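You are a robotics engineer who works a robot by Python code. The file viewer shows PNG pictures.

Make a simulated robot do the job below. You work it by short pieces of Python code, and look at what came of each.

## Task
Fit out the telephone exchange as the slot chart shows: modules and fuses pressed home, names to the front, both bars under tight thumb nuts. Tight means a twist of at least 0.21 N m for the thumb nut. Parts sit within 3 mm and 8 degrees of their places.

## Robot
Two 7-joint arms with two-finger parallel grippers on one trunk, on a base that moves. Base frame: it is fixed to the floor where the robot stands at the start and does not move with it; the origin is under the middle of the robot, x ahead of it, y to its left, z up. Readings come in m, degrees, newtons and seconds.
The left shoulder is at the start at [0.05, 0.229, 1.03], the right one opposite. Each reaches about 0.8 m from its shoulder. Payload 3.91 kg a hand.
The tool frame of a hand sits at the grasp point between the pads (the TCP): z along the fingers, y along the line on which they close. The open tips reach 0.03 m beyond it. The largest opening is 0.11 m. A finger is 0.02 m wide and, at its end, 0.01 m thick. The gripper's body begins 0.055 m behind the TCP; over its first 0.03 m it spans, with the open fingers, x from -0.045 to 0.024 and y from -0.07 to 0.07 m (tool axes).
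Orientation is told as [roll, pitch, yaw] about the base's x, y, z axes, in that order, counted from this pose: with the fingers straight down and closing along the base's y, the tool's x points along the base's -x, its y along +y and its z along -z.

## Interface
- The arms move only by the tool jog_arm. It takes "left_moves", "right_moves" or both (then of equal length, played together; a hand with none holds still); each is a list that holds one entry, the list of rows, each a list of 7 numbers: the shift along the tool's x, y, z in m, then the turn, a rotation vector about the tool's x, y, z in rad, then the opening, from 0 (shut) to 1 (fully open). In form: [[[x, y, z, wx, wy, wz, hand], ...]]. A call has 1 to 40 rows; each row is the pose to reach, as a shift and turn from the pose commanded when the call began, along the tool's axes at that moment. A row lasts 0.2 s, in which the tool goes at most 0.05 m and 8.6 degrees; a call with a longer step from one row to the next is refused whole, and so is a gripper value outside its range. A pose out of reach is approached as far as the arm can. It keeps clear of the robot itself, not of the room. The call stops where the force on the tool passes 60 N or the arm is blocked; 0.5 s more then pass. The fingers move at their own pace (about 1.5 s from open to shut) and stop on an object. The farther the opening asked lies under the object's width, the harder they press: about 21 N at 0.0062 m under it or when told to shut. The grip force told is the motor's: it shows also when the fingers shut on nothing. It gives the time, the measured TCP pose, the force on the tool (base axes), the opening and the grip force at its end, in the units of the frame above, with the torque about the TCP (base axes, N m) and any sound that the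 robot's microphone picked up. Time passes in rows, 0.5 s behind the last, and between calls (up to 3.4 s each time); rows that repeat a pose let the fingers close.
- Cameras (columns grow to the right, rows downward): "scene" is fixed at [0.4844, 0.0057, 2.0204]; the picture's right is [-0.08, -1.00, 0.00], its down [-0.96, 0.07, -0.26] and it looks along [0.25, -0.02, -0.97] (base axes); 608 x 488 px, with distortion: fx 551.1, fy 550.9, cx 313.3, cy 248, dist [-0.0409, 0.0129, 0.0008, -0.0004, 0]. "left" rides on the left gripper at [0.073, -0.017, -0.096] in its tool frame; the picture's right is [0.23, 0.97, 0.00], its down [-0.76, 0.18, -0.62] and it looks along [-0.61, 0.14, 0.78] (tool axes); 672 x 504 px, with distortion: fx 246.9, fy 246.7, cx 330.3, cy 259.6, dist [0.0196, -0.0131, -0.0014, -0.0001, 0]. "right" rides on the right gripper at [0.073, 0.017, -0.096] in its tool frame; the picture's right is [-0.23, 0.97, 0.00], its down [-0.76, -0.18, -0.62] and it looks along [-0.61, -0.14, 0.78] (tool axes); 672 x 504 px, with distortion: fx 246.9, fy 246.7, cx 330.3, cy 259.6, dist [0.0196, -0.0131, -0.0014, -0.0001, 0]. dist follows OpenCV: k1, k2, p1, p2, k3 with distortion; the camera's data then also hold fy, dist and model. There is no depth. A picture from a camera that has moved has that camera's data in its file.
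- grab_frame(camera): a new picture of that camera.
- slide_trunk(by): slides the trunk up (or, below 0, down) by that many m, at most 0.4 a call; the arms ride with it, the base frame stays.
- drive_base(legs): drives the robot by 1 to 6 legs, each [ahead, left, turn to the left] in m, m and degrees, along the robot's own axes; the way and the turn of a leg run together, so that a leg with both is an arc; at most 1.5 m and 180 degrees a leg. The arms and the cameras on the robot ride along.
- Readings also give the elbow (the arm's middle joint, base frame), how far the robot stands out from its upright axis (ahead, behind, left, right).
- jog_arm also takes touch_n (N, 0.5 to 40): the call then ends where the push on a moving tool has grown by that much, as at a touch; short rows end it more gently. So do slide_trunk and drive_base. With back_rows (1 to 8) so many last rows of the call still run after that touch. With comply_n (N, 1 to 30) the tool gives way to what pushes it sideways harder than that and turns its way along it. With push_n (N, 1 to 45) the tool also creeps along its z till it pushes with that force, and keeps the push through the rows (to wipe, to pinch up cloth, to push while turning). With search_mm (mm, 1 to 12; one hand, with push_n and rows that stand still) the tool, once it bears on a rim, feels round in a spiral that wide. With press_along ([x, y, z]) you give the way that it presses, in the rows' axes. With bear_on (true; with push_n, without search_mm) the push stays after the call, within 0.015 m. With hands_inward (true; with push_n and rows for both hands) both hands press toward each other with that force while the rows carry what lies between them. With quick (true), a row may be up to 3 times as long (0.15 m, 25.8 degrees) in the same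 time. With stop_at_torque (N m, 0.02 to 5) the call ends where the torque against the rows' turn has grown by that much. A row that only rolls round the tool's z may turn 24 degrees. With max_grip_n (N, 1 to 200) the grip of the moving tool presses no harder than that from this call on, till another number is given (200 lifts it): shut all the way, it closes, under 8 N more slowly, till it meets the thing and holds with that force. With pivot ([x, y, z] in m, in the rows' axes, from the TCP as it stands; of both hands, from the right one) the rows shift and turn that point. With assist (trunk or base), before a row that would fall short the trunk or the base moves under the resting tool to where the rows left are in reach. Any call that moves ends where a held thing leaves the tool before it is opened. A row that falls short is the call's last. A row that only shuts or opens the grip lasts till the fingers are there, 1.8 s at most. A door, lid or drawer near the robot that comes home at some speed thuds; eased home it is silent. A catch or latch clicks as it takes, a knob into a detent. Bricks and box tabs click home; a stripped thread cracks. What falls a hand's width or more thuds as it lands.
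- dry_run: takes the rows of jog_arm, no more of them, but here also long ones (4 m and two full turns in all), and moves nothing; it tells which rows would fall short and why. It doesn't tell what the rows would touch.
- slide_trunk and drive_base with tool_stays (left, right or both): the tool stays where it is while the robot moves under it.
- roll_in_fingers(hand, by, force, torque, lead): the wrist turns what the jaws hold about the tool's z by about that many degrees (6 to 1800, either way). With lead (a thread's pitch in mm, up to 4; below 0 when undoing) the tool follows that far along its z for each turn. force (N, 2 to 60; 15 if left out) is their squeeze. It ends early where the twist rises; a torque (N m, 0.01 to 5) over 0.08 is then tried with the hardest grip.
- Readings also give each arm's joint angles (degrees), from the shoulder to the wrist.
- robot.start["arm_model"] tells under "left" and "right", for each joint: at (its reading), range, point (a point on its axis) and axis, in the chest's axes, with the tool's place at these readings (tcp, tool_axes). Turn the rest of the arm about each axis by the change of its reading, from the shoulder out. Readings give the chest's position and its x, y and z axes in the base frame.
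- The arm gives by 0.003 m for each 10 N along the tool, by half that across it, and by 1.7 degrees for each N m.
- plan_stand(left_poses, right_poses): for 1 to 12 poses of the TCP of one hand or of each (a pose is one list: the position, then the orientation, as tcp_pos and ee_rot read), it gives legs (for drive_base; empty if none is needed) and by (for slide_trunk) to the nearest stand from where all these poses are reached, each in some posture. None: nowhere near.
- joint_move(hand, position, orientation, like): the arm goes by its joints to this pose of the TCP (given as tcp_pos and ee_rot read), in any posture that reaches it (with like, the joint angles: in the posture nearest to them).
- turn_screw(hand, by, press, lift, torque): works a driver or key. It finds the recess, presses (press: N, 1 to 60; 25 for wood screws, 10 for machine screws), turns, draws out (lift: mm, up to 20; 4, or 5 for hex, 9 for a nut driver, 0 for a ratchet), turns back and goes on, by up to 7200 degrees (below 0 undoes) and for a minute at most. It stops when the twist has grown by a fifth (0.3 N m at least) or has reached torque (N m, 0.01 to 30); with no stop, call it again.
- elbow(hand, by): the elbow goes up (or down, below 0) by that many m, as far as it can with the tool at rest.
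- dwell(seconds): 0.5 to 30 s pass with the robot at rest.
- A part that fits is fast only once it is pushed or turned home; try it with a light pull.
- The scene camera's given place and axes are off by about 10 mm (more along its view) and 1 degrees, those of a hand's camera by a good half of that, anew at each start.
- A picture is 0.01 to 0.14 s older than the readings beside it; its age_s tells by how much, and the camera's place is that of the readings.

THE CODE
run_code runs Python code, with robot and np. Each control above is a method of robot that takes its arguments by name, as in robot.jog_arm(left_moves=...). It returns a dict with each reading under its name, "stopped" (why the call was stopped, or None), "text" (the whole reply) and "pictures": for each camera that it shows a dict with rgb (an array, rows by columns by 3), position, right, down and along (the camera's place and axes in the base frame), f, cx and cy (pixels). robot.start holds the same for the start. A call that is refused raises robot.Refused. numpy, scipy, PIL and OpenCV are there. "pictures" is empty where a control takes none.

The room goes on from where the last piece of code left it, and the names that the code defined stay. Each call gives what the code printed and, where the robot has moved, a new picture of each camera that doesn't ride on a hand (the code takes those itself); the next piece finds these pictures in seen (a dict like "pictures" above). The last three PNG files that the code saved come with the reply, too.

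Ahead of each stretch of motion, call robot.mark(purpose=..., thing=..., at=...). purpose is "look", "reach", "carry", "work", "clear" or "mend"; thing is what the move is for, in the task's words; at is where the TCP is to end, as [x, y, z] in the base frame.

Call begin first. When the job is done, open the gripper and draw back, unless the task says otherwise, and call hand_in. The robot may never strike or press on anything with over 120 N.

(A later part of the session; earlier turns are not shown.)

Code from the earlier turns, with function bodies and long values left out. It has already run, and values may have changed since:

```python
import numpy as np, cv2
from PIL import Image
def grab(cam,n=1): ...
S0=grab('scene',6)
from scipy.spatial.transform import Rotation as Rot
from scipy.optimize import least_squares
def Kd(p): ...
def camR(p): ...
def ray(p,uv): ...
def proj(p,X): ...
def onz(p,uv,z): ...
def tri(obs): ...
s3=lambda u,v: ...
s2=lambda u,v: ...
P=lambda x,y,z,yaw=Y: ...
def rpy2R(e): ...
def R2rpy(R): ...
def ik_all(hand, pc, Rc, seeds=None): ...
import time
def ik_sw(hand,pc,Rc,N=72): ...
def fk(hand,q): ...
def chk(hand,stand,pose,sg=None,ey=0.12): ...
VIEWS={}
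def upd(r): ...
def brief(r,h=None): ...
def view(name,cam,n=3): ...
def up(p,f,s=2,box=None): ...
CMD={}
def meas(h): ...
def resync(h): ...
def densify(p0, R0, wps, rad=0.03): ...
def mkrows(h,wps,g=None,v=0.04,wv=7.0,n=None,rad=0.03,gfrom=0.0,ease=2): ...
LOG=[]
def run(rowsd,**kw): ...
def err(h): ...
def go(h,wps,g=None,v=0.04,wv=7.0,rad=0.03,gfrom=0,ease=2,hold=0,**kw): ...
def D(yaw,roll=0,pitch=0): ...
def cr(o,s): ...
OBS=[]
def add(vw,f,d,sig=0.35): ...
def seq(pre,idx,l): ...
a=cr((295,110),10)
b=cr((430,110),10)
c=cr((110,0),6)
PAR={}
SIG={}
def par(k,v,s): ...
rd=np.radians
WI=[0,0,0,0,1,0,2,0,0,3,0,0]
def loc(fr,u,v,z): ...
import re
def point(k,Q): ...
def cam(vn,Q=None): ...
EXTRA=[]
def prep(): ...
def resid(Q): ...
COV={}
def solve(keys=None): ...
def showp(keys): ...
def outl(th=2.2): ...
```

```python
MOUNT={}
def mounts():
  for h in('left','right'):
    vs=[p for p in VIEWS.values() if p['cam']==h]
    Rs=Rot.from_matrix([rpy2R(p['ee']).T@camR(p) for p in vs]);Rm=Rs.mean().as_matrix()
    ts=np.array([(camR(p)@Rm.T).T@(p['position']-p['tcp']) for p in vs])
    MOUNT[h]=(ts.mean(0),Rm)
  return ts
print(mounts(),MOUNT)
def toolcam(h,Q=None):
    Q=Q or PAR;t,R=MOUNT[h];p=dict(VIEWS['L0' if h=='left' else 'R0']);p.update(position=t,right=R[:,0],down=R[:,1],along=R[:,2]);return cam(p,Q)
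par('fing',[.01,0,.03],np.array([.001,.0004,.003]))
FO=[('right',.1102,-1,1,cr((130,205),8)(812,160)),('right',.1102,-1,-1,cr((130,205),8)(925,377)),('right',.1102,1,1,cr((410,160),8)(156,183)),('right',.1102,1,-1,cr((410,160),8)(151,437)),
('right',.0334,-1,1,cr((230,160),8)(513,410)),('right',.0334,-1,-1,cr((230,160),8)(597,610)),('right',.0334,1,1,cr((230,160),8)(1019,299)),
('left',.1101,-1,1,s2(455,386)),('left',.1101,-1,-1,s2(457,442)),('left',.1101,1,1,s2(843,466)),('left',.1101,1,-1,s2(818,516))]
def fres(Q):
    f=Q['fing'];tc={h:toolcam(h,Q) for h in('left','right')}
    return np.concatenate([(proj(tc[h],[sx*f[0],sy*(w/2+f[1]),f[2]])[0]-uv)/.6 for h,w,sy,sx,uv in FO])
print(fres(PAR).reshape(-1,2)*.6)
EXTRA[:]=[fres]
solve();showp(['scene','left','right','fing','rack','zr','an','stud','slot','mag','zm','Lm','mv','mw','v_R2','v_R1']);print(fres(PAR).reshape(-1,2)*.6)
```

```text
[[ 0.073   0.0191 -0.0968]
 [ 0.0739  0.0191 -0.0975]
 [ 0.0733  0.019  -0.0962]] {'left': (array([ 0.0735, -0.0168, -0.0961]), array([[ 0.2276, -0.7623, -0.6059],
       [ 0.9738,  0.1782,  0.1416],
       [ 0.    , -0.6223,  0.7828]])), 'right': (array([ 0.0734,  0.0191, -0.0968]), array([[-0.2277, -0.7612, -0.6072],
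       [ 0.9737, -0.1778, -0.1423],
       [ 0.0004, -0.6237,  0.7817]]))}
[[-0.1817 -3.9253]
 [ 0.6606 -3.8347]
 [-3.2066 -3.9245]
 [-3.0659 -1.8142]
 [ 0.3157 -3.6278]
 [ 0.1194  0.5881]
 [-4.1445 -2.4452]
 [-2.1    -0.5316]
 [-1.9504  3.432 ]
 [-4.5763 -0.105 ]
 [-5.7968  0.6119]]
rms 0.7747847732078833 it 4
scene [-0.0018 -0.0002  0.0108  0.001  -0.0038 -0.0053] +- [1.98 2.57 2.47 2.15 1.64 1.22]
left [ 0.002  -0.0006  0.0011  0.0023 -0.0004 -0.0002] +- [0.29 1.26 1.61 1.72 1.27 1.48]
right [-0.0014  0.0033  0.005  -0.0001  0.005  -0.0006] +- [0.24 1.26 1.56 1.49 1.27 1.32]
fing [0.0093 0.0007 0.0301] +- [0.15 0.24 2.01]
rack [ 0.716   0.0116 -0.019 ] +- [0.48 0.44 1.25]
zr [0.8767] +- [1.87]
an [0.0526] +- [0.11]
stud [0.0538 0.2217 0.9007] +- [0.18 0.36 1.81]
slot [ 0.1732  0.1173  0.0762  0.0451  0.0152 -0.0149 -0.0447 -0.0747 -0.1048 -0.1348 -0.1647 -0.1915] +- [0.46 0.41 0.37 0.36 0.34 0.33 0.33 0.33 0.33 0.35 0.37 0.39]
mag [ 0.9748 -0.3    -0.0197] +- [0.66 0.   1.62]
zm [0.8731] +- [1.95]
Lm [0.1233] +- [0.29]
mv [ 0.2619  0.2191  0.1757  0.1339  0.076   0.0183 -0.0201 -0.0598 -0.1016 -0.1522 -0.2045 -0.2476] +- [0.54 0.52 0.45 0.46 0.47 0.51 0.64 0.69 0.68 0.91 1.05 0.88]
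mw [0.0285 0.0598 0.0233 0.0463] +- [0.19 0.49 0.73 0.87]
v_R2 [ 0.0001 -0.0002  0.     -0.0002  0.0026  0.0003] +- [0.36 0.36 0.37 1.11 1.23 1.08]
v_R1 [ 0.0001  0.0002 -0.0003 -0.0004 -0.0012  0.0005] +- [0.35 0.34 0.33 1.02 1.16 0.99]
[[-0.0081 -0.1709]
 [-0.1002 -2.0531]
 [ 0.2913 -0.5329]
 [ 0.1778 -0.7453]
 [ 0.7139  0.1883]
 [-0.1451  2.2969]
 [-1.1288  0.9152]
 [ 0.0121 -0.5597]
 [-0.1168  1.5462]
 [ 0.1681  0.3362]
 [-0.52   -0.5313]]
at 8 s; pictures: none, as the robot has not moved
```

```python
for n in('R0','R1','R2','L0','L1','L2'):
    p=VIEWS[n];print(n,p['position'],p['tcp'],p['ee'],rpy2R(p['ee']).T@(p['position']-p['tcp']),np.degrees(Rot.from_matrix(rpy2R(p['ee']).T@camR(p)@MOUNT[p['cam']][1].T).as_rotvec()))
def tol(fr,X):
    X=np.atleast_2d(X);c,s=np.cos(fr[2]),np.sin(fr[2]);d=X[:,:2]-fr[:2]
    return np.c_[c*d[:,0]+s*d[:,1],-s*d[:,0]+c*d[:,1],X[:,2]]
c2=cam('R2');f=cr((230,160),8);zm=PAR['zm'][0]
print('handle base front',tol(PAR['mag'],onz(c2,[f(836,165),f(925,146)],zm)))
for hh in(.014,.016,.018,.02):
    print(hh,tol(PAR['mag'],onz(c2,[f(832,215),f(940,193),f(925,603),f(1010,590)],zm+hh)))
for hh in(.016,.018,.02):
    print('MAIL',hh,tol(PAR['mag'],onz(c2,[s2(1122,270),s2(1152,263),s2(1086,394),s2(1112,388)],zm+hh)))
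print(tol(PAR['mag'],onz(c2,[s2(1093,262),s2(1064,371)],zm)))
up(VIEWS['R2'],'a.png',8,(400,30,610,245))
```

```text
R0 [ 0.2689 -0.2194  1.1942] [ 0.3419 -0.2386  1.0974] [0.1 0.  0. ] [ 0.073   0.0194 -0.0968] [ 0.1299 -0.0108  0.0003]
R1 [ 0.6633 -0.1973  1.3355] [ 0.7392 -0.1902  1.2379] [ 0.   0.  19.9] [ 0.0738  0.0192 -0.0976] [-0.0677  0.0422  0.0987]
R2 [ 0.8824 -0.1922  1.0874] [ 0.955  -0.2127  0.991 ] [ 0.   0.2 -1.4] [ 0.0734  0.0187 -0.0961] [-0.0622 -0.0314 -0.099 ]
L0 [0.2715 0.0577 1.2584] [0.3453 0.0738 1.1627] [0.  0.  0.1] [ 0.0738 -0.016  -0.0957] [-0.0152 -0.0354  0.021 ]
L1 [0.5718 0.0627 1.3999] [0.6351 0.1031 1.3034] [ 0.  0. 20.] [ 0.0733 -0.0163 -0.0965] [ 0.0057 -0.0722  0.0437]
L2 [0.5343 0.5362 1.1748] [0.6006 0.4498 1.1195] [  0.1 -25.4 -62.1] [ 0.0733 -0.018  -0.096 ] [ 0.0095  0.1077 -0.0647]
handle base front [[-0.0108  0.0888  0.8731]
 [-0.0106  0.0987  0.8731]]
0.014 [[-0.0109  0.0882  0.8871]
 [-0.0106  0.0995  0.8871]
 [ 0.0379  0.0886  0.8871]
 [ 0.0384  0.0987  0.8871]]
0.016 [[-0.0117  0.0883  0.8891]
 [-0.0114  0.0996  0.8891]
 [ 0.0366  0.0887  0.8891]
 [ 0.0372  0.0987  0.8891]]
0.018 [[-0.0125  0.0885  0.8911]
 [-0.0122  0.0996  0.8911]
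 [ 0.0354  0.0889  0.8911]
 [ 0.0359  0.0988  0.8911]]
0.02 [[-0.0133  0.0886  0.8931]
 [-0.013   0.0996  0.8931]
 [ 0.0341  0.089   0.8931]
 [ 0.0346  0.0988  0.8931]]
MAIL 0.016 [[-0.0114  0.2569  0.8891]
 [-0.0116  0.2668  0.8891]
 [ 0.0378  0.2578  0.8891]
 [ 0.0374  0.2677  0.8891]]
MAIL 0.018 [[-0.0122  0.2553  0.8911]
 [-0.0124  0.2652  0.8911]
 [ 0.0365  0.2562  0.8911]
 [ 0.0361  0.266   0.8911]]
MAIL 0.02 [[-0.013   0.2537  0.8931]
 [-0.0131  0.2635  0.8931]
 [ 0.0352  0.2546  0.8931]
 [ 0.0348  0.2643  0.8931]]
[[-0.0108  0.2573  0.8731]
 [ 0.034   0.2577  0.8731]]
at 8 s; pictures: a.png
```

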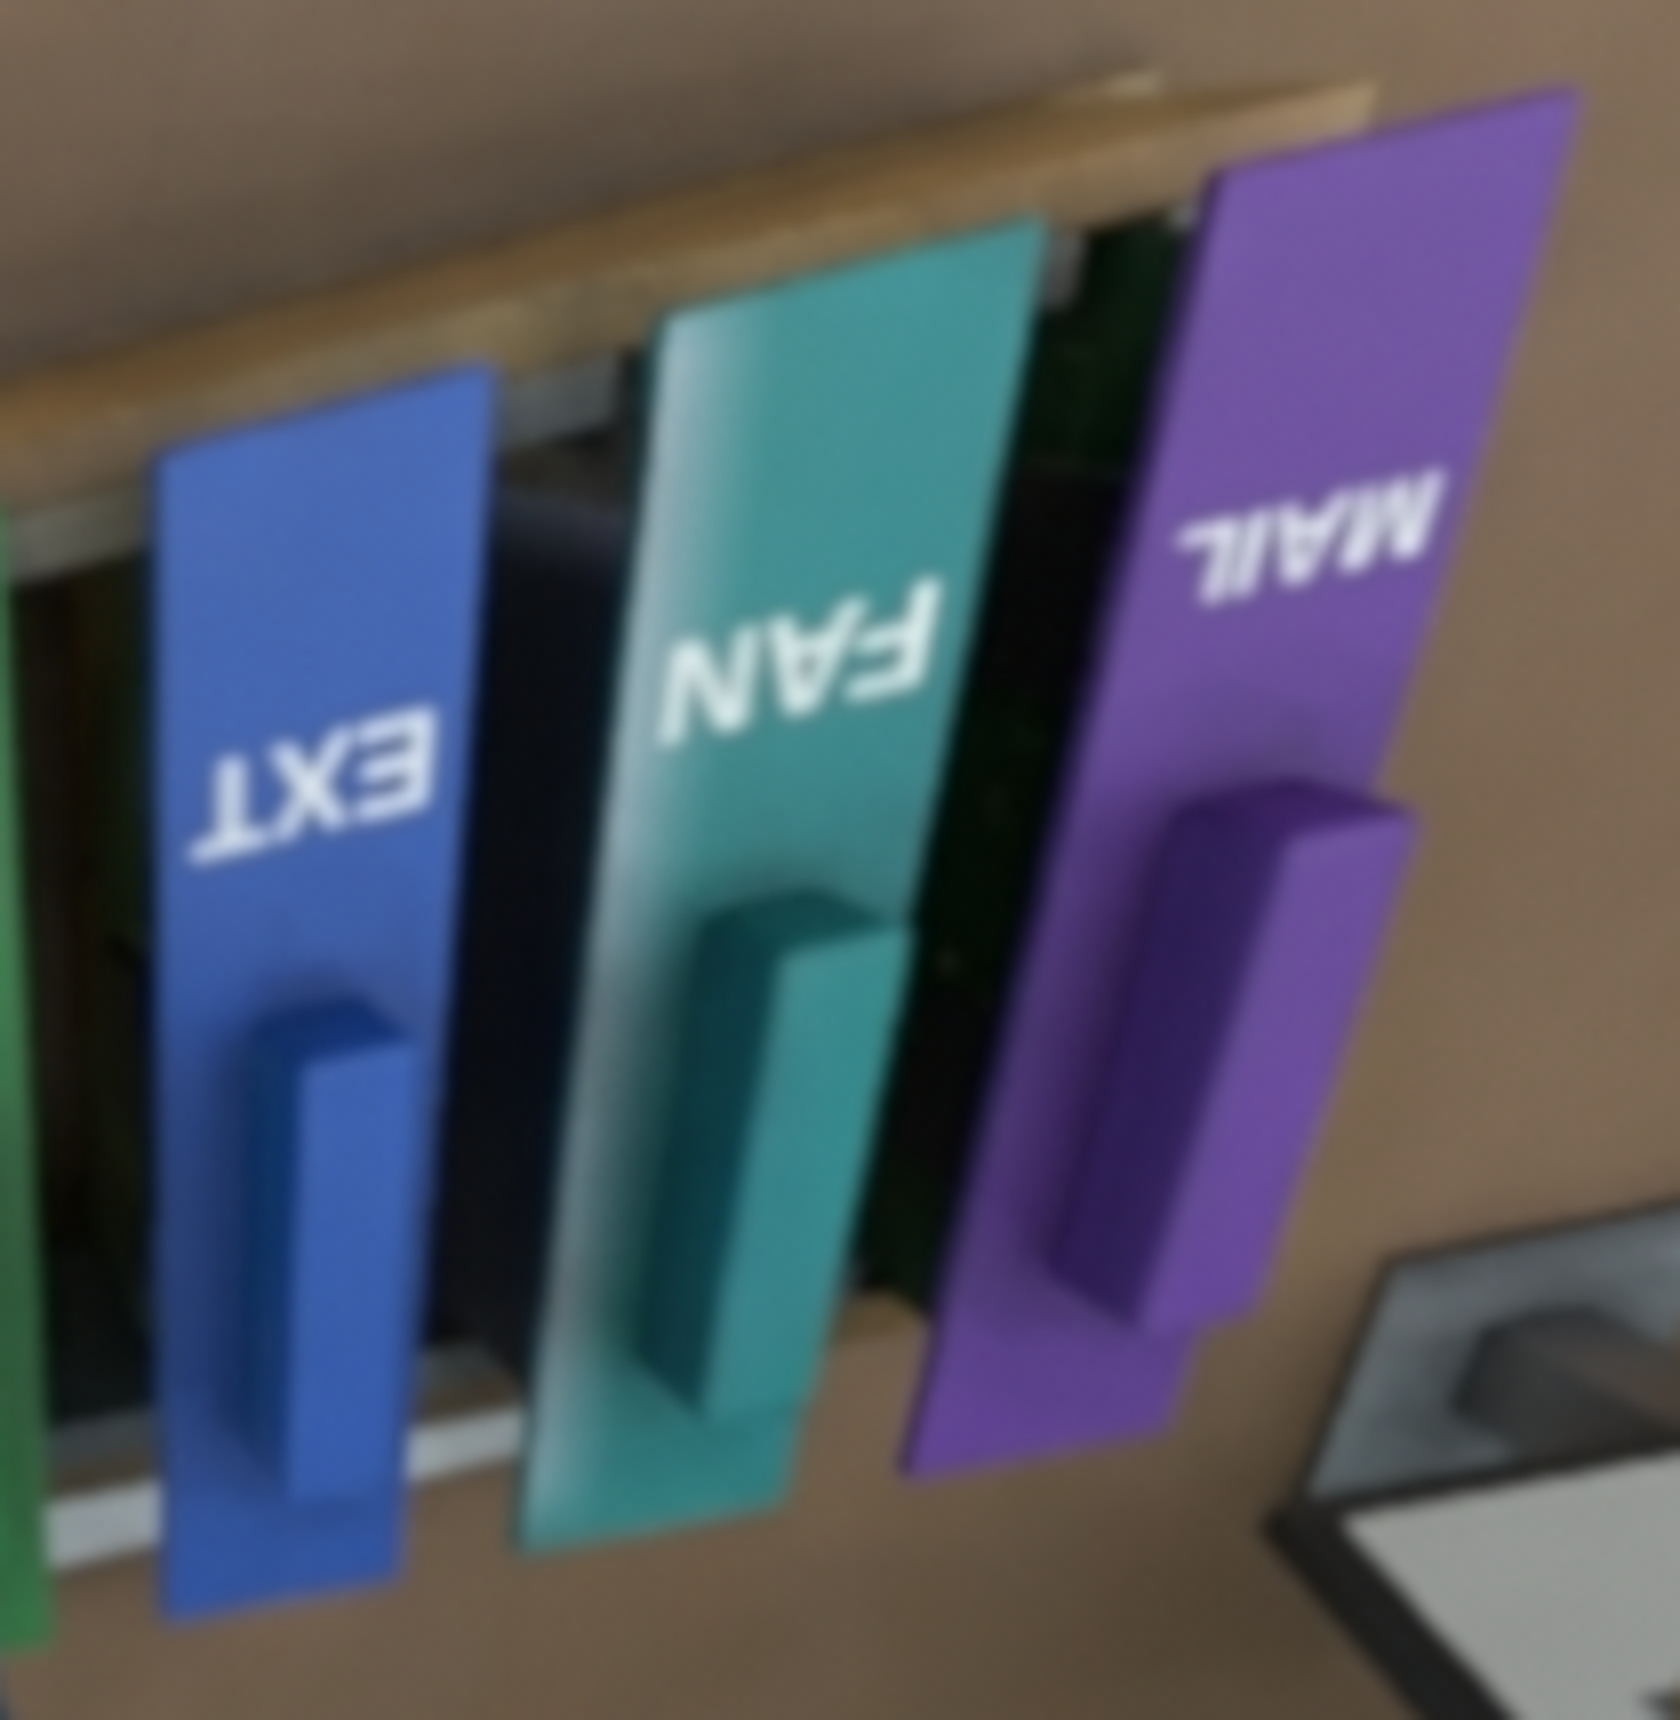

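```python
print('sock base front',tol(PAR['mag'],onz(c2,[f(503,265),f(722,213),f(582,497),f(785,452)],zm))-[0,PAR['mv'][4],0])
for hh in(.005,.007,.009):
    print(hh,'\n',tol(PAR['mag'],onz(c2,[f(500,291),f(728,237),f(535,400),f(752,350),f(580,525),f(790,477),f(612,618),f(808,575),f(625,323),f(699,553)],zm+hh))-[0,PAR['mv'][4],0])
tc=toolcam('right');print(tc['position'])
print('finger outer',onz(tc,[f(1160,305),f(1110,280),f(400,440),f(425,425)],.029))
def onx(p,uv,x):
    v=np.atleast_2d(ray(p,uv));o=p['position'];return o+v*((x-o[0])/v[:,0])[:,None]
print(onx(tc,[f(1019,299),f(1110,280),f(1165,310),f(1222,475),f(1295,485),f(1365,665),f(1515,1030)],.0095)-[0,.0167,0])
```

```text
sock base front [[-0.0081 -0.0262  0.8731]
 [-0.0084 -0.0007  0.8731]
 [ 0.0223 -0.0263  0.8731]
 [ 0.022  -0.0008  0.8731]]
0.005 
 [[-0.0072 -0.0263  0.8781]
 [-0.0075 -0.      0.8781]
 [ 0.0063 -0.0266  0.8781]
 [ 0.0059 -0.0007  0.8781]
 [ 0.0233 -0.0264  0.8781]
 [ 0.0227 -0.0003  0.8781]
 [ 0.0369 -0.0265  0.8781]
 [ 0.0364 -0.0013  0.8781]
 [-0.0005 -0.0138  0.8781]
 [ 0.0303 -0.0135  0.8781]]
0.007 
 [[-0.008  -0.0257  0.8801]
 [-0.0083  0.0002  0.8801]
 [ 0.0054 -0.0261  0.8801]
 [ 0.005  -0.0005  0.8801]
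 [ 0.0222 -0.0259  0.8801]
 [ 0.0216 -0.      0.8801]
 [ 0.0357 -0.026   0.8801]
 [ 0.0352 -0.001   0.8801]
 [-0.0013 -0.0134  0.8801]
 [ 0.0292 -0.0131  0.8801]]
0.009 
 [[-0.0088 -0.0252  0.8821]
 [-0.0091  0.0005  0.8821]
 [ 0.0045 -0.0256  0.8821]
 [ 0.0041 -0.0002  0.8821]
 [ 0.0211 -0.0254  0.8821]
 [ 0.0205  0.0002  0.8821]
 [ 0.0345 -0.0255  0.8821]
 [ 0.034  -0.0007  0.8821]
 [-0.0022 -0.013   0.8821]
 [ 0.028  -0.0127  0.8821]]
[ 0.0682  0.0164 -0.095 ]
finger outer [[ 0.0076  0.0271  0.029 ]
 [ 0.0101  0.0241  0.029 ]
 [ 0.0096 -0.0258  0.029 ]
 [ 0.0103 -0.0237  0.029 ]]
[[ 0.0095  0.0013  0.0305]
 [ 0.0095  0.0075  0.0304]
 [ 0.0095  0.0103  0.0243]
 [ 0.0095  0.0104  0.0028]
 [ 0.0095  0.0139  0.0003]
 [ 0.0095  0.0139 -0.017 ]
 [ 0.0095  0.0141 -0.0415]]
at 8 s; pictures: none, as the robot has not moved
```

```python
def campose(p):
    t,Rm=MOUNT[p['cam']];R=camR(p)@Rm.T;return p['position']-R@t,R
def cerr(h,p):
    pm,Rm=campose(p);pc,Rc=CMD[h]
    return np.round((pm-pc)*1000,2),np.round(np.degrees(Rot.from_matrix(Rm@Rc.T).as_rotvec()),2)
print(cerr('right',VIEWS['R2']))
YM=np.degrees(PAR['mag'][2])
tgt=loc(PAR['mag'],.002,PAR['mv'][4]+.018,zm+.052)
robot.mark(purpose='reach',thing='POWER module',at=loc(PAR['mag'],.002,PAR['mv'][4]+.018,zm+.032).tolist())
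r=go('right',[(tgt,D(YM))],g=.0125/.11,v=.025)
p=view('R3','right');print(cerr('right',p))
def overlay(vn,f,s,box,lines=(),pts=()):
    p=cam(vn);im=Image.fromarray(p['rgb']).crop(box);im=np.array(im.resize((im.width*s,im.height*s),Image.BICUBIC))
    tr=lambda uv:((uv-np.array(box[:2])+.5)*s-.5)
    for a,b in lines:
        q=tr(proj(p,np.linspace(a,b,12)));cv2.polylines(im,[np.round(q*16).astype(np.int32)],False,(255,0,0),1,cv2.LINE_AA,4)
    for X in pts:
        q=tr(proj(p,X)[0]);cv2.drawMarker(im,tuple(int(round(x)) for x in q),(255,0,0),cv2.MARKER_CROSS,11,1)
    Image.fromarray(im).save(f)
def rect(fr,u0,u1,v0,v1,z):
    c=[loc(fr,u,v,z) for u,v in((u0,v0),(u1,v0),(u1,v1),(u0,v1))];return [(c[i],c[(i+1)%4]) for i in range(4)]
HOFF=[0]*12;HOFF[4]=.018
def maglines(idx=range(12)):
    L=[];Q=PAR;zm=Q['zm'][0]
    for i in idx:
        w=Q['mw'][WI[i]]/2;v=Q['mv'][i];u=Q['mu'][i];l=Q['Lm'][0]/2
        L+=rect(Q['mag'],u-l,u+l,v-w,v+w,zm)+rect(Q['mag'],u-.011,u+.037,v+HOFF[i]-.005,v+HOFF[i]+.005,zm+.0155)
    return L
overlay('R3','a.png',3,(0,0,672,380),maglines());up(p,'b.png',8,(230,100,430,310))
```

```text
(array([0.07, 0.17, 0.33]), array([0.07, 0.17, 0.3 ]))
t=9.7 stop=None
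 right: p=[0.9778, -0.2068, 0.9265] e=[0.1, 0.2, -1.3] F=[-0.6, -0.3, 0.2] T=[0.01, 0.0, -0.03] w=0.0123 g=0.0 q=[93.1, 44.6, -106.8, 69.0, -82.4, 77.2, -135.7]
 meas-cmd [-0.85 -0.73  1.44] [ 0.1   0.2  -0.17]
  right joints allow a turn about the tool's z of [310.0, -30.0]
(array([ 0.68, -1.27,  0.7 ]), array([ 0.09,  0.21, -0.06]))
at 10 s; pictures: scene, b.png
```

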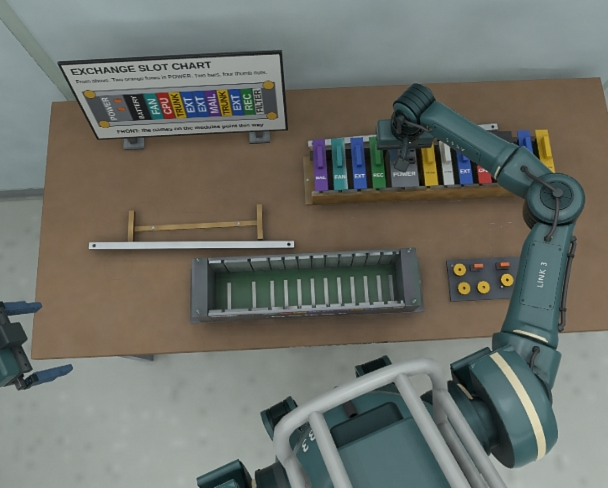

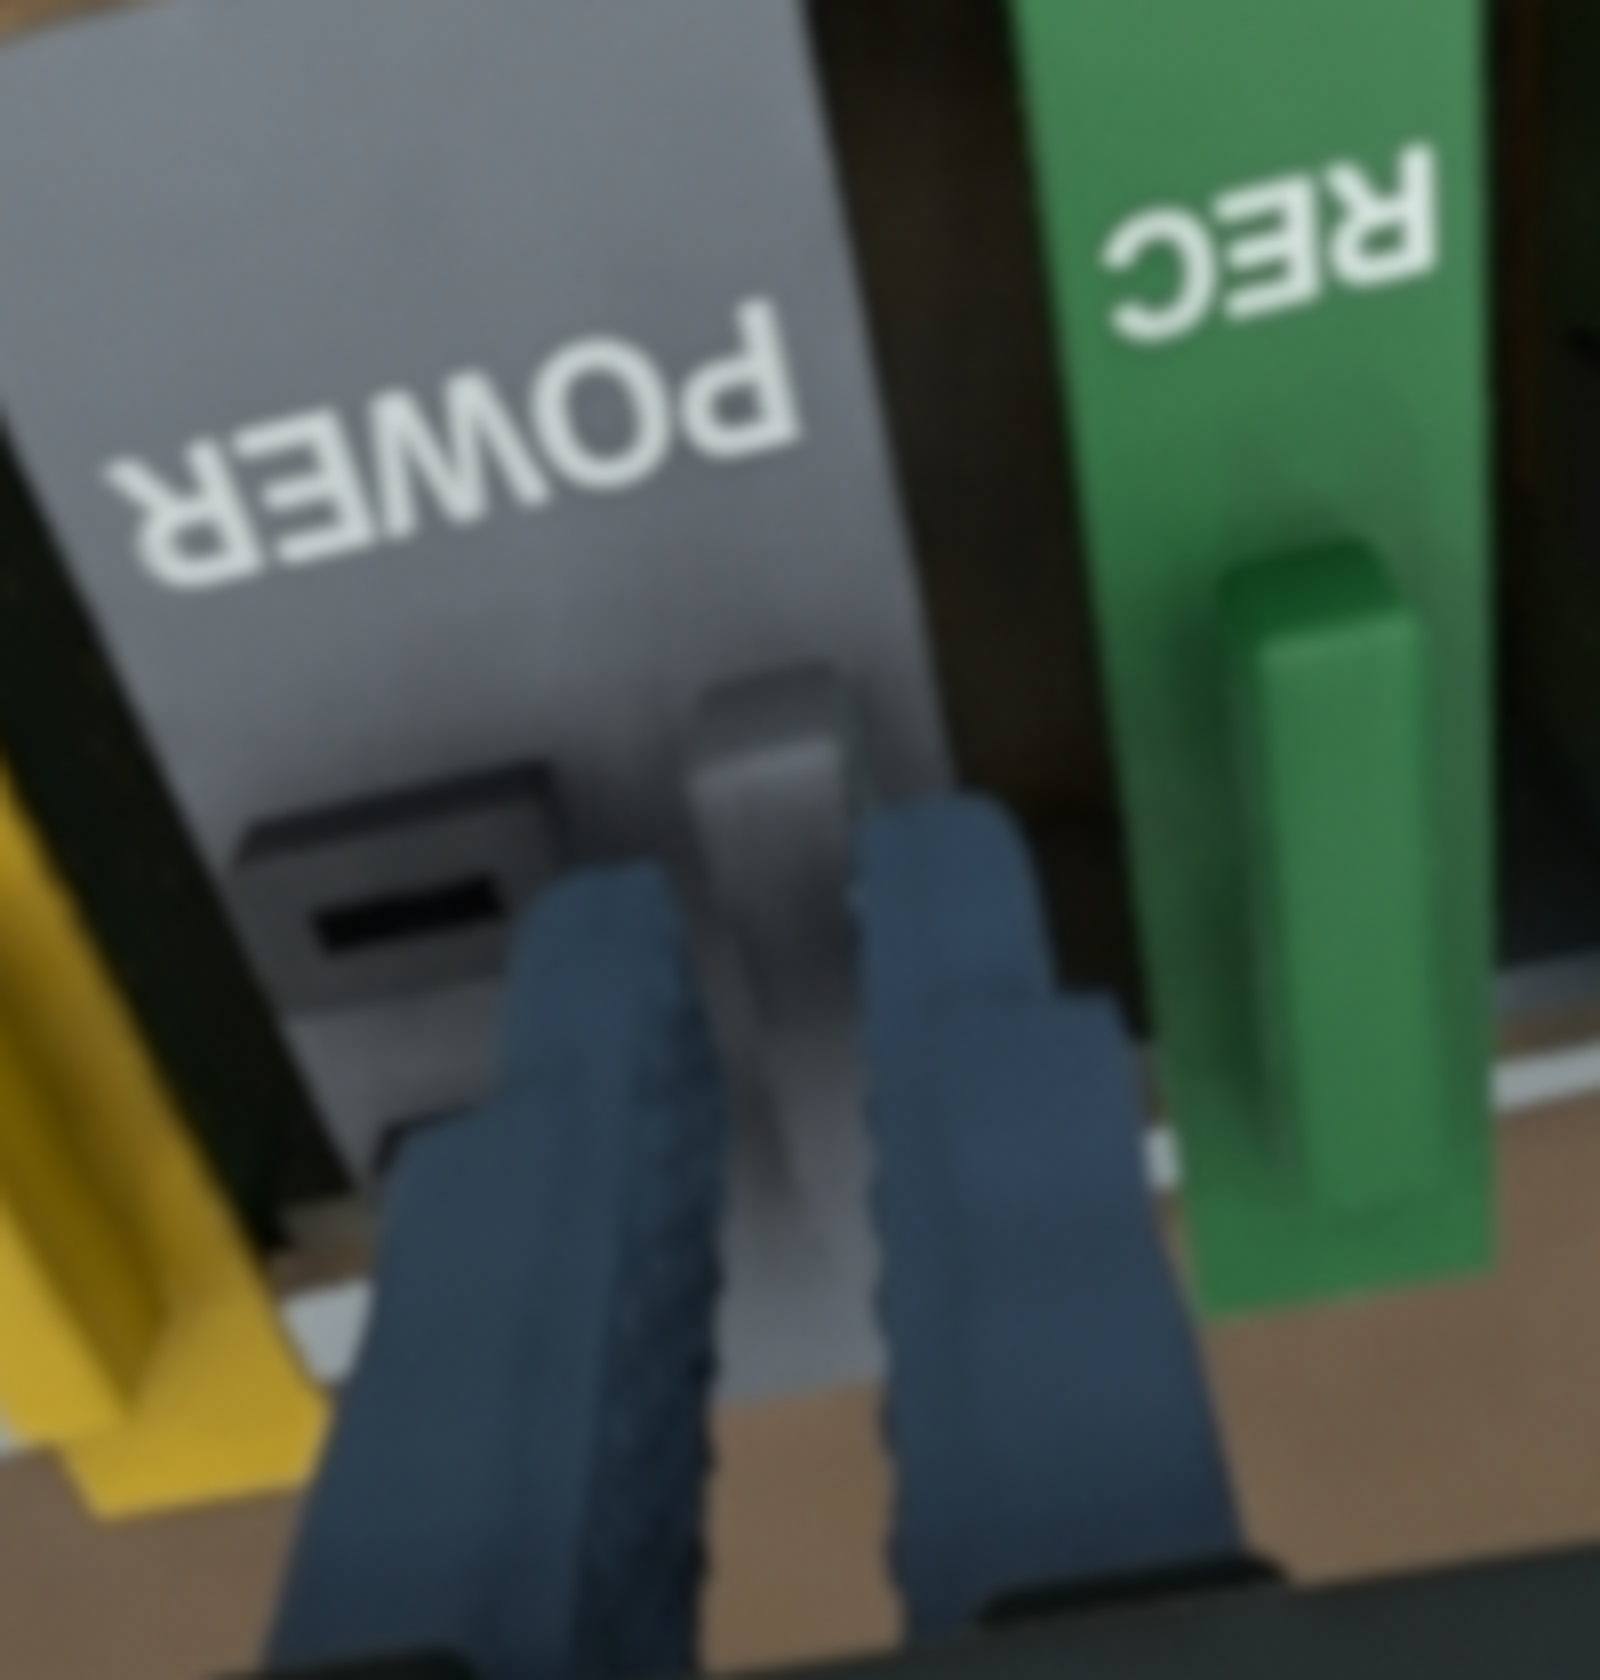

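```python
from scipy.ndimage import map_coordinates, gaussian_filter1d
par('hd',[-.011,.037,.005,.0155,.018],np.array([.002,.002,.001,.002,.002]))  # u0,u1,half width,height,POWER offset
par('pt',.002,.001)
def medge(i,name,Q):
    w=Q['mw'][WI[i]]/2;v=Q['mv'][i];u=Q['mu'][i];l=Q['Lm'][0]/2;z=Q['zm'][0];h=Q['hd'];hv=v+(h[4] if i==4 else 0);t=Q['pt'][0]
    E={'F':((u-l,v-w,z),(u-l,v+w,z)),'B':((u+l,v-w,z),(u+l,v+w,z)),'L':((u-l,v+w,z),(u+l,v+w,z)),'R':((u-l,v-w,z),(u+l,v-w,z)),
       'hL':((u+h[0],hv+h[2],z+h[3]),(u+h[1],hv+h[2],z+h[3])),'hR':((u+h[0],hv-h[2],z+h[3]),(u+h[1],hv-h[2],z+h[3])),'hF':((u+h[0],hv-h[2],z+h[3]),(u+h[0],hv+h[2],z+h[3]))}[name]
    return loc(Q['mag'],*E[0]),loc(Q['mag'],*E[1])
def boxhit(o,X,R,t,lo,hi):
    # is the segment o->X blocked by the box (frame R,t)?
    ol=R.T@(o-t);d=(X-t)@R-ol
    with np.errstate(divide='ignore',invalid='ignore'):
        a=(np.array(lo)-ol)/d;b=(np.array(hi)-ol)/d
    t0=np.minimum(a,b).max(1);t1=np.maximum(a,b).min(1)
    return (t0<t1)&(t0<0.999)&(t1>0)
def frR(fr): return Rot.from_euler('z',fr[2]).as_matrix(),np.array([fr[0],fr[1],0])
def toolpose(c):
    tc=toolcam(c['cam']);R=camR(c)@camR(tc).T;return c['position']-R@tc['position'],R
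def gripmask(c,X,held=None):
    if c['cam']=='scene': return np.zeros(len(X),bool)
    t,R=toolpose(c);o=c['position'];w=c['w']/2;m=np.zeros(len(X),bool)
    for s in(1,-1):
        ys=sorted([s*(w-.0015),s*(w+.0175)]);m|=boxhit(o,X,R,t,[-.013,ys[0],-.06],[.013,ys[1],.034])
    m|=boxhit(o,X,R,t,[-.05,-.085,-.09],[.027,.085,-.046])
    if held is not None: m|=boxhit(o,X,R,t,held[0],held[1])
    return m
def findedge(img,uv,nrm,k,thr=4):
    ss=np.arange(-k-2,k+2.01,.25);tg=np.c_[-nrm[:,1],nrm[:,0]];prof=0
    for dt in(-1,0,1):
        xy=uv[:,None,:]+ss[None,:,None]*nrm[:,None,:]+dt*tg[:,None,:]
        prof=prof+np.stack([map_coordinates(img[:,:,ch],[xy[...,1],xy[...,0]],order=1,mode='nearest') for ch in range(3)],-1)/3
    g=np.linalg.norm(gaussian_filter1d(prof,2.0,axis=1,order=1)*4,axis=2);off=np.full(len(uv),np.nan)
    for i in range(len(uv)):
        seg=g[i,8:-8];j=seg.argmax()
        if j==0 or j==len(seg)-1 or seg[j]<thr: continue
        j+=8;d=(g[i,j-1]-g[i,j+1])/(2*(g[i,j-1]-2*g[i,j]+g[i,j+1]));off[i]=ss[j]+d*.25
    return off
EOBS={}  # (view,key)-> (edge fn, t, uv, normal, sigma)
def sample(vn,key,fn,k,occ,held=None,step=6,thr=4,marg=2.5):
    c=cam(vn);A,B=fn(PAR);pa,pb=proj(c,[A,B]);EOBS.pop((vn,key),None)
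    if ((np.array([A,B])-c['position'])@c['along']).min()<.03: return
    L=np.linalg.norm(pb-pa)
    if L<2*marg or L>900: return
    n=int(np.clip(L/step,1,10));t=(marg+(np.arange(n)+.5)/n*(L-2*marg))/L
    X=A+t[:,None]*(B-A);uv=proj(c,X);d=proj(c,X+(B-A)*.01)-uv;d/=np.linalg.norm(d,axis=1)[:,None];nr=np.c_[-d[:,1],d[:,0]]
    H,W=c['rgb'].shape[:2];Xc=(X-c['position'])@camR(c)
    ok=(uv[:,0]>6)&(uv[:,0]<W-7)&(uv[:,1]>6)&(uv[:,1]<H-7)&(np.hypot(Xc[:,0],Xc[:,1])/Xc[:,2]<1.7)&~gripmask(c,X,held)
    for bx in occ: ok&=~boxhit(c['position'],X,*bx)
    if not ok.any(): return
    off=findedge(c['rgb'].astype(float),uv[ok],nr[ok],k,thr);g=~np.isnan(off)
    if g.any(): EOBS[(vn,key)]=(fn,t[ok][g],(uv[ok]+off[:,None]*nr[ok])[g],nr[ok][g],.3*np.sqrt(g.sum()))
def hbox(i,m=.002):
    h=PAR['hd'];hv=PAR['mv'][i]+(h[4] if i==4 else 0);z=PAR['zm'][0]
    return (*frR(PAR['mag']),[h[0]-m,hv-h[2]-m,z+.001],[h[1]+m,hv+h[2]+m,z+h[3]+m])
def magsample(vn,idx,k=2,held=None,handles=True):
    c=cam(vn);cl=tol(PAR['mag'],c['position'])[0]
    for i in idx:
        occ=[hbox(j) for j in idx if abs(j-i)<=1]
        for nm in('F','B','L','R'): sample(vn,('m',i,nm),lambda Q,i=i,nm=nm:medge(i,nm,Q),k,occ,held)
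        if handles and c['cam']!='scene':
            dv=cl[1]-PAR['mv'][i]-HOFF[i]
            for nm in ['hF']+(['hL'] if dv>.04 else ['hR'] if dv<-.04 else []): sample(vn,('m',i,nm),lambda Q,i=i,nm=nm:medge(i,nm,Q),k,[],held,thr=3)
def eres(Q,only=None):
    out=[np.zeros(0)];byv={}
    for (vn,key),e in EOBS.items():
        if only is None or vn==only: byv.setdefault(vn,[]).append(e)
    for vn,es in byv.items():
        X=[]
        for fn,t,uv,nr,s in es:
            A,B=fn(Q);X.append(A+t[:,None]*(B-A))
        d=proj(cam(vn,Q),np.vstack(X))-np.vstack([e[2] for e in es])
        out.append((d*np.vstack([e[3] for e in es])).sum(1)/np.concatenate([np.full(len(e[1]),e[4]) for e in es]))
    return np.concatenate(out)
def addview(vn): 
    if 'v_'+vn not in PAR: par('v_'+vn,np.zeros(6),np.array([.0005]*3+[rd(.09)]*3))
def fitview(vn,sp=.003,sr=.4):
    addview(vn);k='v_'+vn;s=np.array([sp]*3+[rd(sr)]*3)
    def F(x):
        Q=dict(PAR);Q[k]=x*1e-3;return np.r_[eres(Q,vn),x*1e-3/s]
    r=least_squares(F,PAR[k]*1e3,loss='soft_l1',diff_step=None);PAR[k]=r.x*1e-3
    return PAR[k][:3]*1e3,np.degrees(PAR[k][3:]),np.sqrt(np.mean(r.fun[:-6]**2)),len(r.fun)-6
for vn in('R2','R3'): addview(vn);SIG['v_'+vn]=(np.zeros(6),np.array([.0005]*3+[rd(.09)]*3))
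for k in(4,2):
    magsample('R3',range(12),k);print(fitview('R3'))
for vn in('S0','R1','R2','L1'): magsample(vn,range(12),2)
OBS[:]=[o for o in OBS if not re.match(r'm\d',o[1])]
FO[:]=[o for i,o in enumerate(FO) if i not in(1,5,8)]
f=cr((230,100),8);FO+=[('right',.0123,-1,1,f(664,857)),('right',.0123,1,1,f(864,812))]
EXTRA[:]=[fres,eres];t0=time.time();solve();print(time.time()-t0)
showp(['scene','left','right','fing','rack','zr','an','stud','slot','mag','zm','Lm','mv','mu','mw','hd','v_R3','v_R2','v_R1']);print(fres(PAR).reshape(-1,2)*.6)
overlay('R3','c.png',3,(0,0,672,380),maglines())
```

```text
(array([-1.3602,  0.5748, -0.0181]), array([-0.0015, -0.0719,  0.0657]), np.float64(1.6160398165180323), 261)
(array([-1.453 ,  0.5273, -0.0248]), array([ 0.0157, -0.0891,  0.067 ]), np.float64(0.8063013435949288), 266)
rms 0.5894758890273329 it 3
10.561691522598267
scene [-0.0019  0.0042  0.0095  0.0053 -0.0039 -0.0053] +- [1.85 2.41 2.26 2.   1.53 1.16]
left [ 0.0019 -0.0013  0.0004 -0.0002  0.0003 -0.0002] +- [0.31 1.22 1.56 1.63 1.2  1.43]
right [-0.0017  0.0024  0.0043 -0.0057  0.0061 -0.0002] +- [0.2  1.21 1.48 1.16 1.03 1.24]
fing [0.0096 0.0009 0.0303] +- [0.17 0.18 1.95]
rack [ 0.7164  0.0118 -0.0185] +- [0.44 0.38 1.18]
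zr [0.877] +- [1.85]
an [0.0526] +- [0.1]
stud [0.0539 0.2218 0.9013] +- [0.18 0.33 1.79]
slot [ 0.1732  0.1173  0.0762  0.0451  0.0151 -0.015  -0.0448 -0.0748 -0.1049 -0.1349 -0.1647 -0.1916] +- [0.43 0.39 0.36 0.35 0.34 0.33 0.33 0.32 0.32 0.34 0.35 0.36]
mag [ 0.9761 -0.3    -0.0191] +- [0.58 0.   1.46]
zm [0.8731] +- [1.87]
Lm [0.1245] +- [0.2]
mv [ 0.2618  0.2189  0.1755  0.1335  0.0756  0.0177 -0.0212 -0.0605 -0.1024 -0.154  -0.2063 -0.2482] +- [0.41 0.38 0.35 0.35 0.37 0.39 0.42 0.45 0.49 0.55 0.62 0.68]
mu [-0.0001 -0.     -0.0001 -0.0001  0.      0.     -0.      0.0002  0.0003  0.0001 -0.0001 -0.0001] +- [0.24 0.21 0.19 0.18 0.17 0.17 0.17 0.18 0.21 0.23 0.25 0.27]
mw [0.0293 0.0609 0.024  0.0486] +- [0.09 0.21 0.24 0.39]
hd [-0.0119  0.0368  0.0054  0.0164  0.0182] +- [0.12 2.   0.15 0.18 0.54]
v_R3 [-0.0004  0.0001  0.0003  0.0004  0.      0.0005] +- [0.34 0.33 0.34 0.92 1.21 0.92]
v_R2 [ 0.0007 -0.0003 -0.0001  0.0001 -0.0012 -0.0003] +- [0.32 0.32 0.31 0.93 1.26 0.91]
v_R1 [-0.0002  0.0002 -0.0003 -0.0014  0.0006  0.0006] +- [0.34 0.32 0.32 0.91 1.06 0.88]
[[ 0.0415 -0.4263]
 [ 0.4181 -0.754 ]
 [ 0.2053 -0.2589]
 [ 0.5176  0.0018]
 [-0.7427  0.6199]
 [ 0.1855 -0.4323]
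 [ 0.2159  0.4063]
 [-0.8202  0.0639]
 [-0.2236  0.2674]
 [-0.4297  0.5905]]
at 10 s; pictures: none, as the robot has not moved
```

```python
overlay('R3','c.png',3,(20,0,660,360),maglines())
def vpose(vn): return toolpose(cam(vn))
for vn in('R2','R3'):
    t,R=vpose(vn);print(vn,t,R2rpy(R),tol(PAR['mag'],t)-[0,PAR['mv'][4]+PAR['hd'][4],PAR['zm'][0]])
print(CMD['right'][0],R2rpy(CMD['right'][1]),[ (l[2][0],l[3][0]) for l in LOG if l[1]=='right'])
```

```text
R2 [ 0.9558 -0.2131  0.9902] [ 0.0723  0.0976 -1.3184] [[-0.022  -0.0074  0.1171]]
R3 [ 0.9789 -0.2073  0.926 ] [ 0.1073  0.2148 -1.163 ] [[ 0.001  -0.0011  0.0529]]
[ 0.9786 -0.2061  0.9251] [ 0.      0.     -1.1304] [(array([ 0.955, -0.213,  0.99 ]), array([ 0.955 , -0.2127,  0.991 ])), (array([ 0.9786, -0.2061,  0.9251]), array([ 0.9778, -0.2068,  0.9265]))]
at 10 s; pictures: c.png
```

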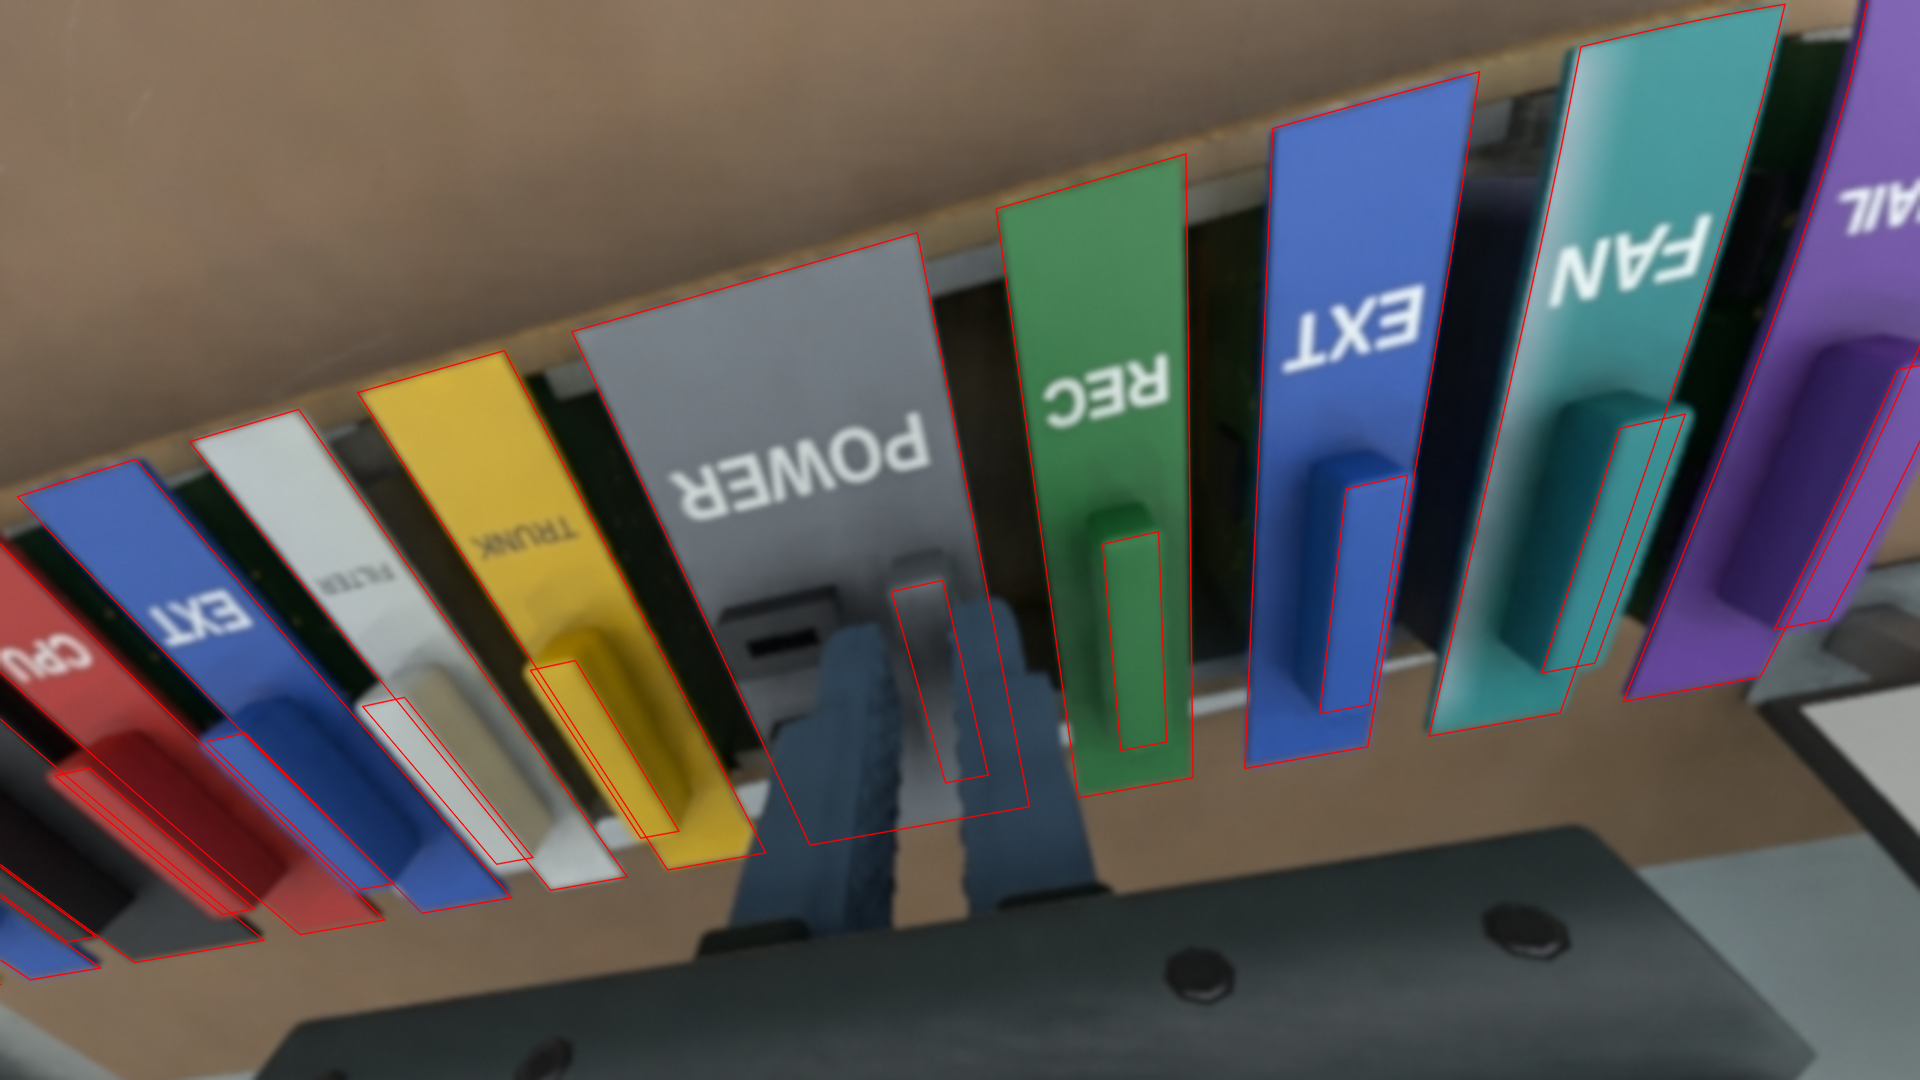

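```python
CMD['right']=vpose('R3')
YM=np.degrees(PAR['mag'][2]);zm=PAR['zm'][0];ZG=.0323
hv=PAR['mv'][4]+.018
tgt=loc(PAR['mag'],.002,hv,zm+ZG)
r=go('right',[(loc(PAR['mag'],.002,hv,zm+.049),D(YM)),(tgt,D(YM))],v=.005,rad=.002,ease=0,touch_n=5)
def grip(h,g,n=1,**kw):
    r=run({h:[[0,0,0,0,0,0,g]]*n},**kw);brief(r,h);return r
if not r['stopped']:
    r=grip('right',0.0)
    p=view('R4','right');up(p,'a.png',8,(230,100,430,310))
```

```text
t=10.9 stop=stopped in row 3 (right hand): the force on the tool changed by as much as was asked; the commanded pose now lies on the row's line, as far along as the tool got
 right: p=[0.9795, -0.2039, 0.9225] e=[0.0, -0.3, -1.2] F=[-0.7, 0.6, 0.9] T=[0.0, 0.03, -0.02] w=0.0123 g=0.1 q=[92.6, 44.2, -106.8, 68.9, -83.0, 76.5, -135.3]
 meas-cmd [0. 0. 0.] [0. 0. 0.]
  right joints allow a turn about the tool's z of [310.0, -30.0]
  stopped in row 3 (right hand) the force on the tool changed by as much as was asked; the commanded pose now lies on the row's line, as far along as the tool got
at 11 s; pictures: scene
```

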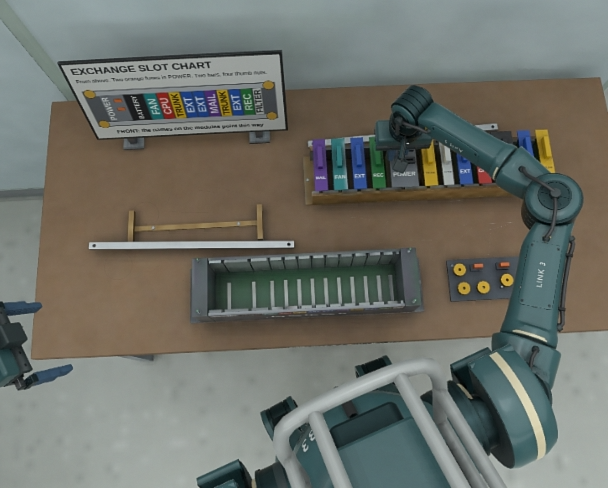

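```python
p=view('R4','right');addview('R4')
for k in(4,2):
    magsample('R4',range(12),k);print(fitview('R4'))
t,R=vpose('R4');print(t,R2rpy(R),tol(PAR['mag'],t)-[0,hv,zm],campose(p)[0],tgt)
overlay('R4','a.png',8,(230,100,430,310),maglines([3,5]))
print(r['text'])
```

```text
(array([ 0.1991, -0.0424,  1.6065]), array([ 0.0114,  0.0669, -0.0087]), np.float64(0.9513995283080985), 262)
(array([ 0.0799, -0.076 ,  1.6042]), array([ 0.0172, -0.0262, -0.0262]), np.float64(0.6607276979623272), 264)
[ 0.9798 -0.2049  0.9218] [ 0.0687 -0.3336 -1.1952] [[0.0018 0.0016 0.0487]] [ 0.9797 -0.2048  0.9202] [ 0.9799 -0.2064  0.9054]
t: 10.9
left_tcp_pos: [0.6004, 0.4502, 1.1196]
left_ee_rot: [0.1, -25.2, -62.1]
left_force: [-0.2, 0.0, -0.3]
left_wrist_torque: [0.01, 0.01, 0.01]
left_width: 0.1101
left_grasp_force: 0.0
left_joint angles: [99.9, 77.3, -80.6, 88.0, 115.7, -99.3, -64.6]
left_elbow: [0.2841, 0.4576, 1.1899]
right_tcp_pos: [0.9795, -0.2039, 0.9225]
right_ee_rot: [0.0, -0.3, -1.2]
right_force: [-0.7, 0.6, 0.9]
right_wrist_torque: [0.0, 0.03, -0.02]
right_width: 0.0123
right_grasp_force: 0.1
right_joint angles: [92.6, 44.2, -106.8, 68.9, -83.0, 76.5, -135.3]
right_elbow: [0.7527, -0.388, 1.1787]
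right joints allow a turn about the tool's z of: [310.0, -30.0]
trunk travel left (down, up): [-0.394, 0.109]
robot x, y, heading: [0.3376, -0.0817, 20.0]
stands out: [0.61, 0.295, 0.581, 0.497]
chest position: [0.3373, -0.0837, 1.1725]
chest axes: [[0.9402, 0.3407, 0.0001], [-0.3407, 0.9402, -0.0001], [-0.0001, 0.0, 1.0]]
stopped in row 3 (right hand): the force on the tool changed by as much as was asked; the commanded pose now lies on the row's line, as far along as the tool got
at 11 s; pictures: a.png
```

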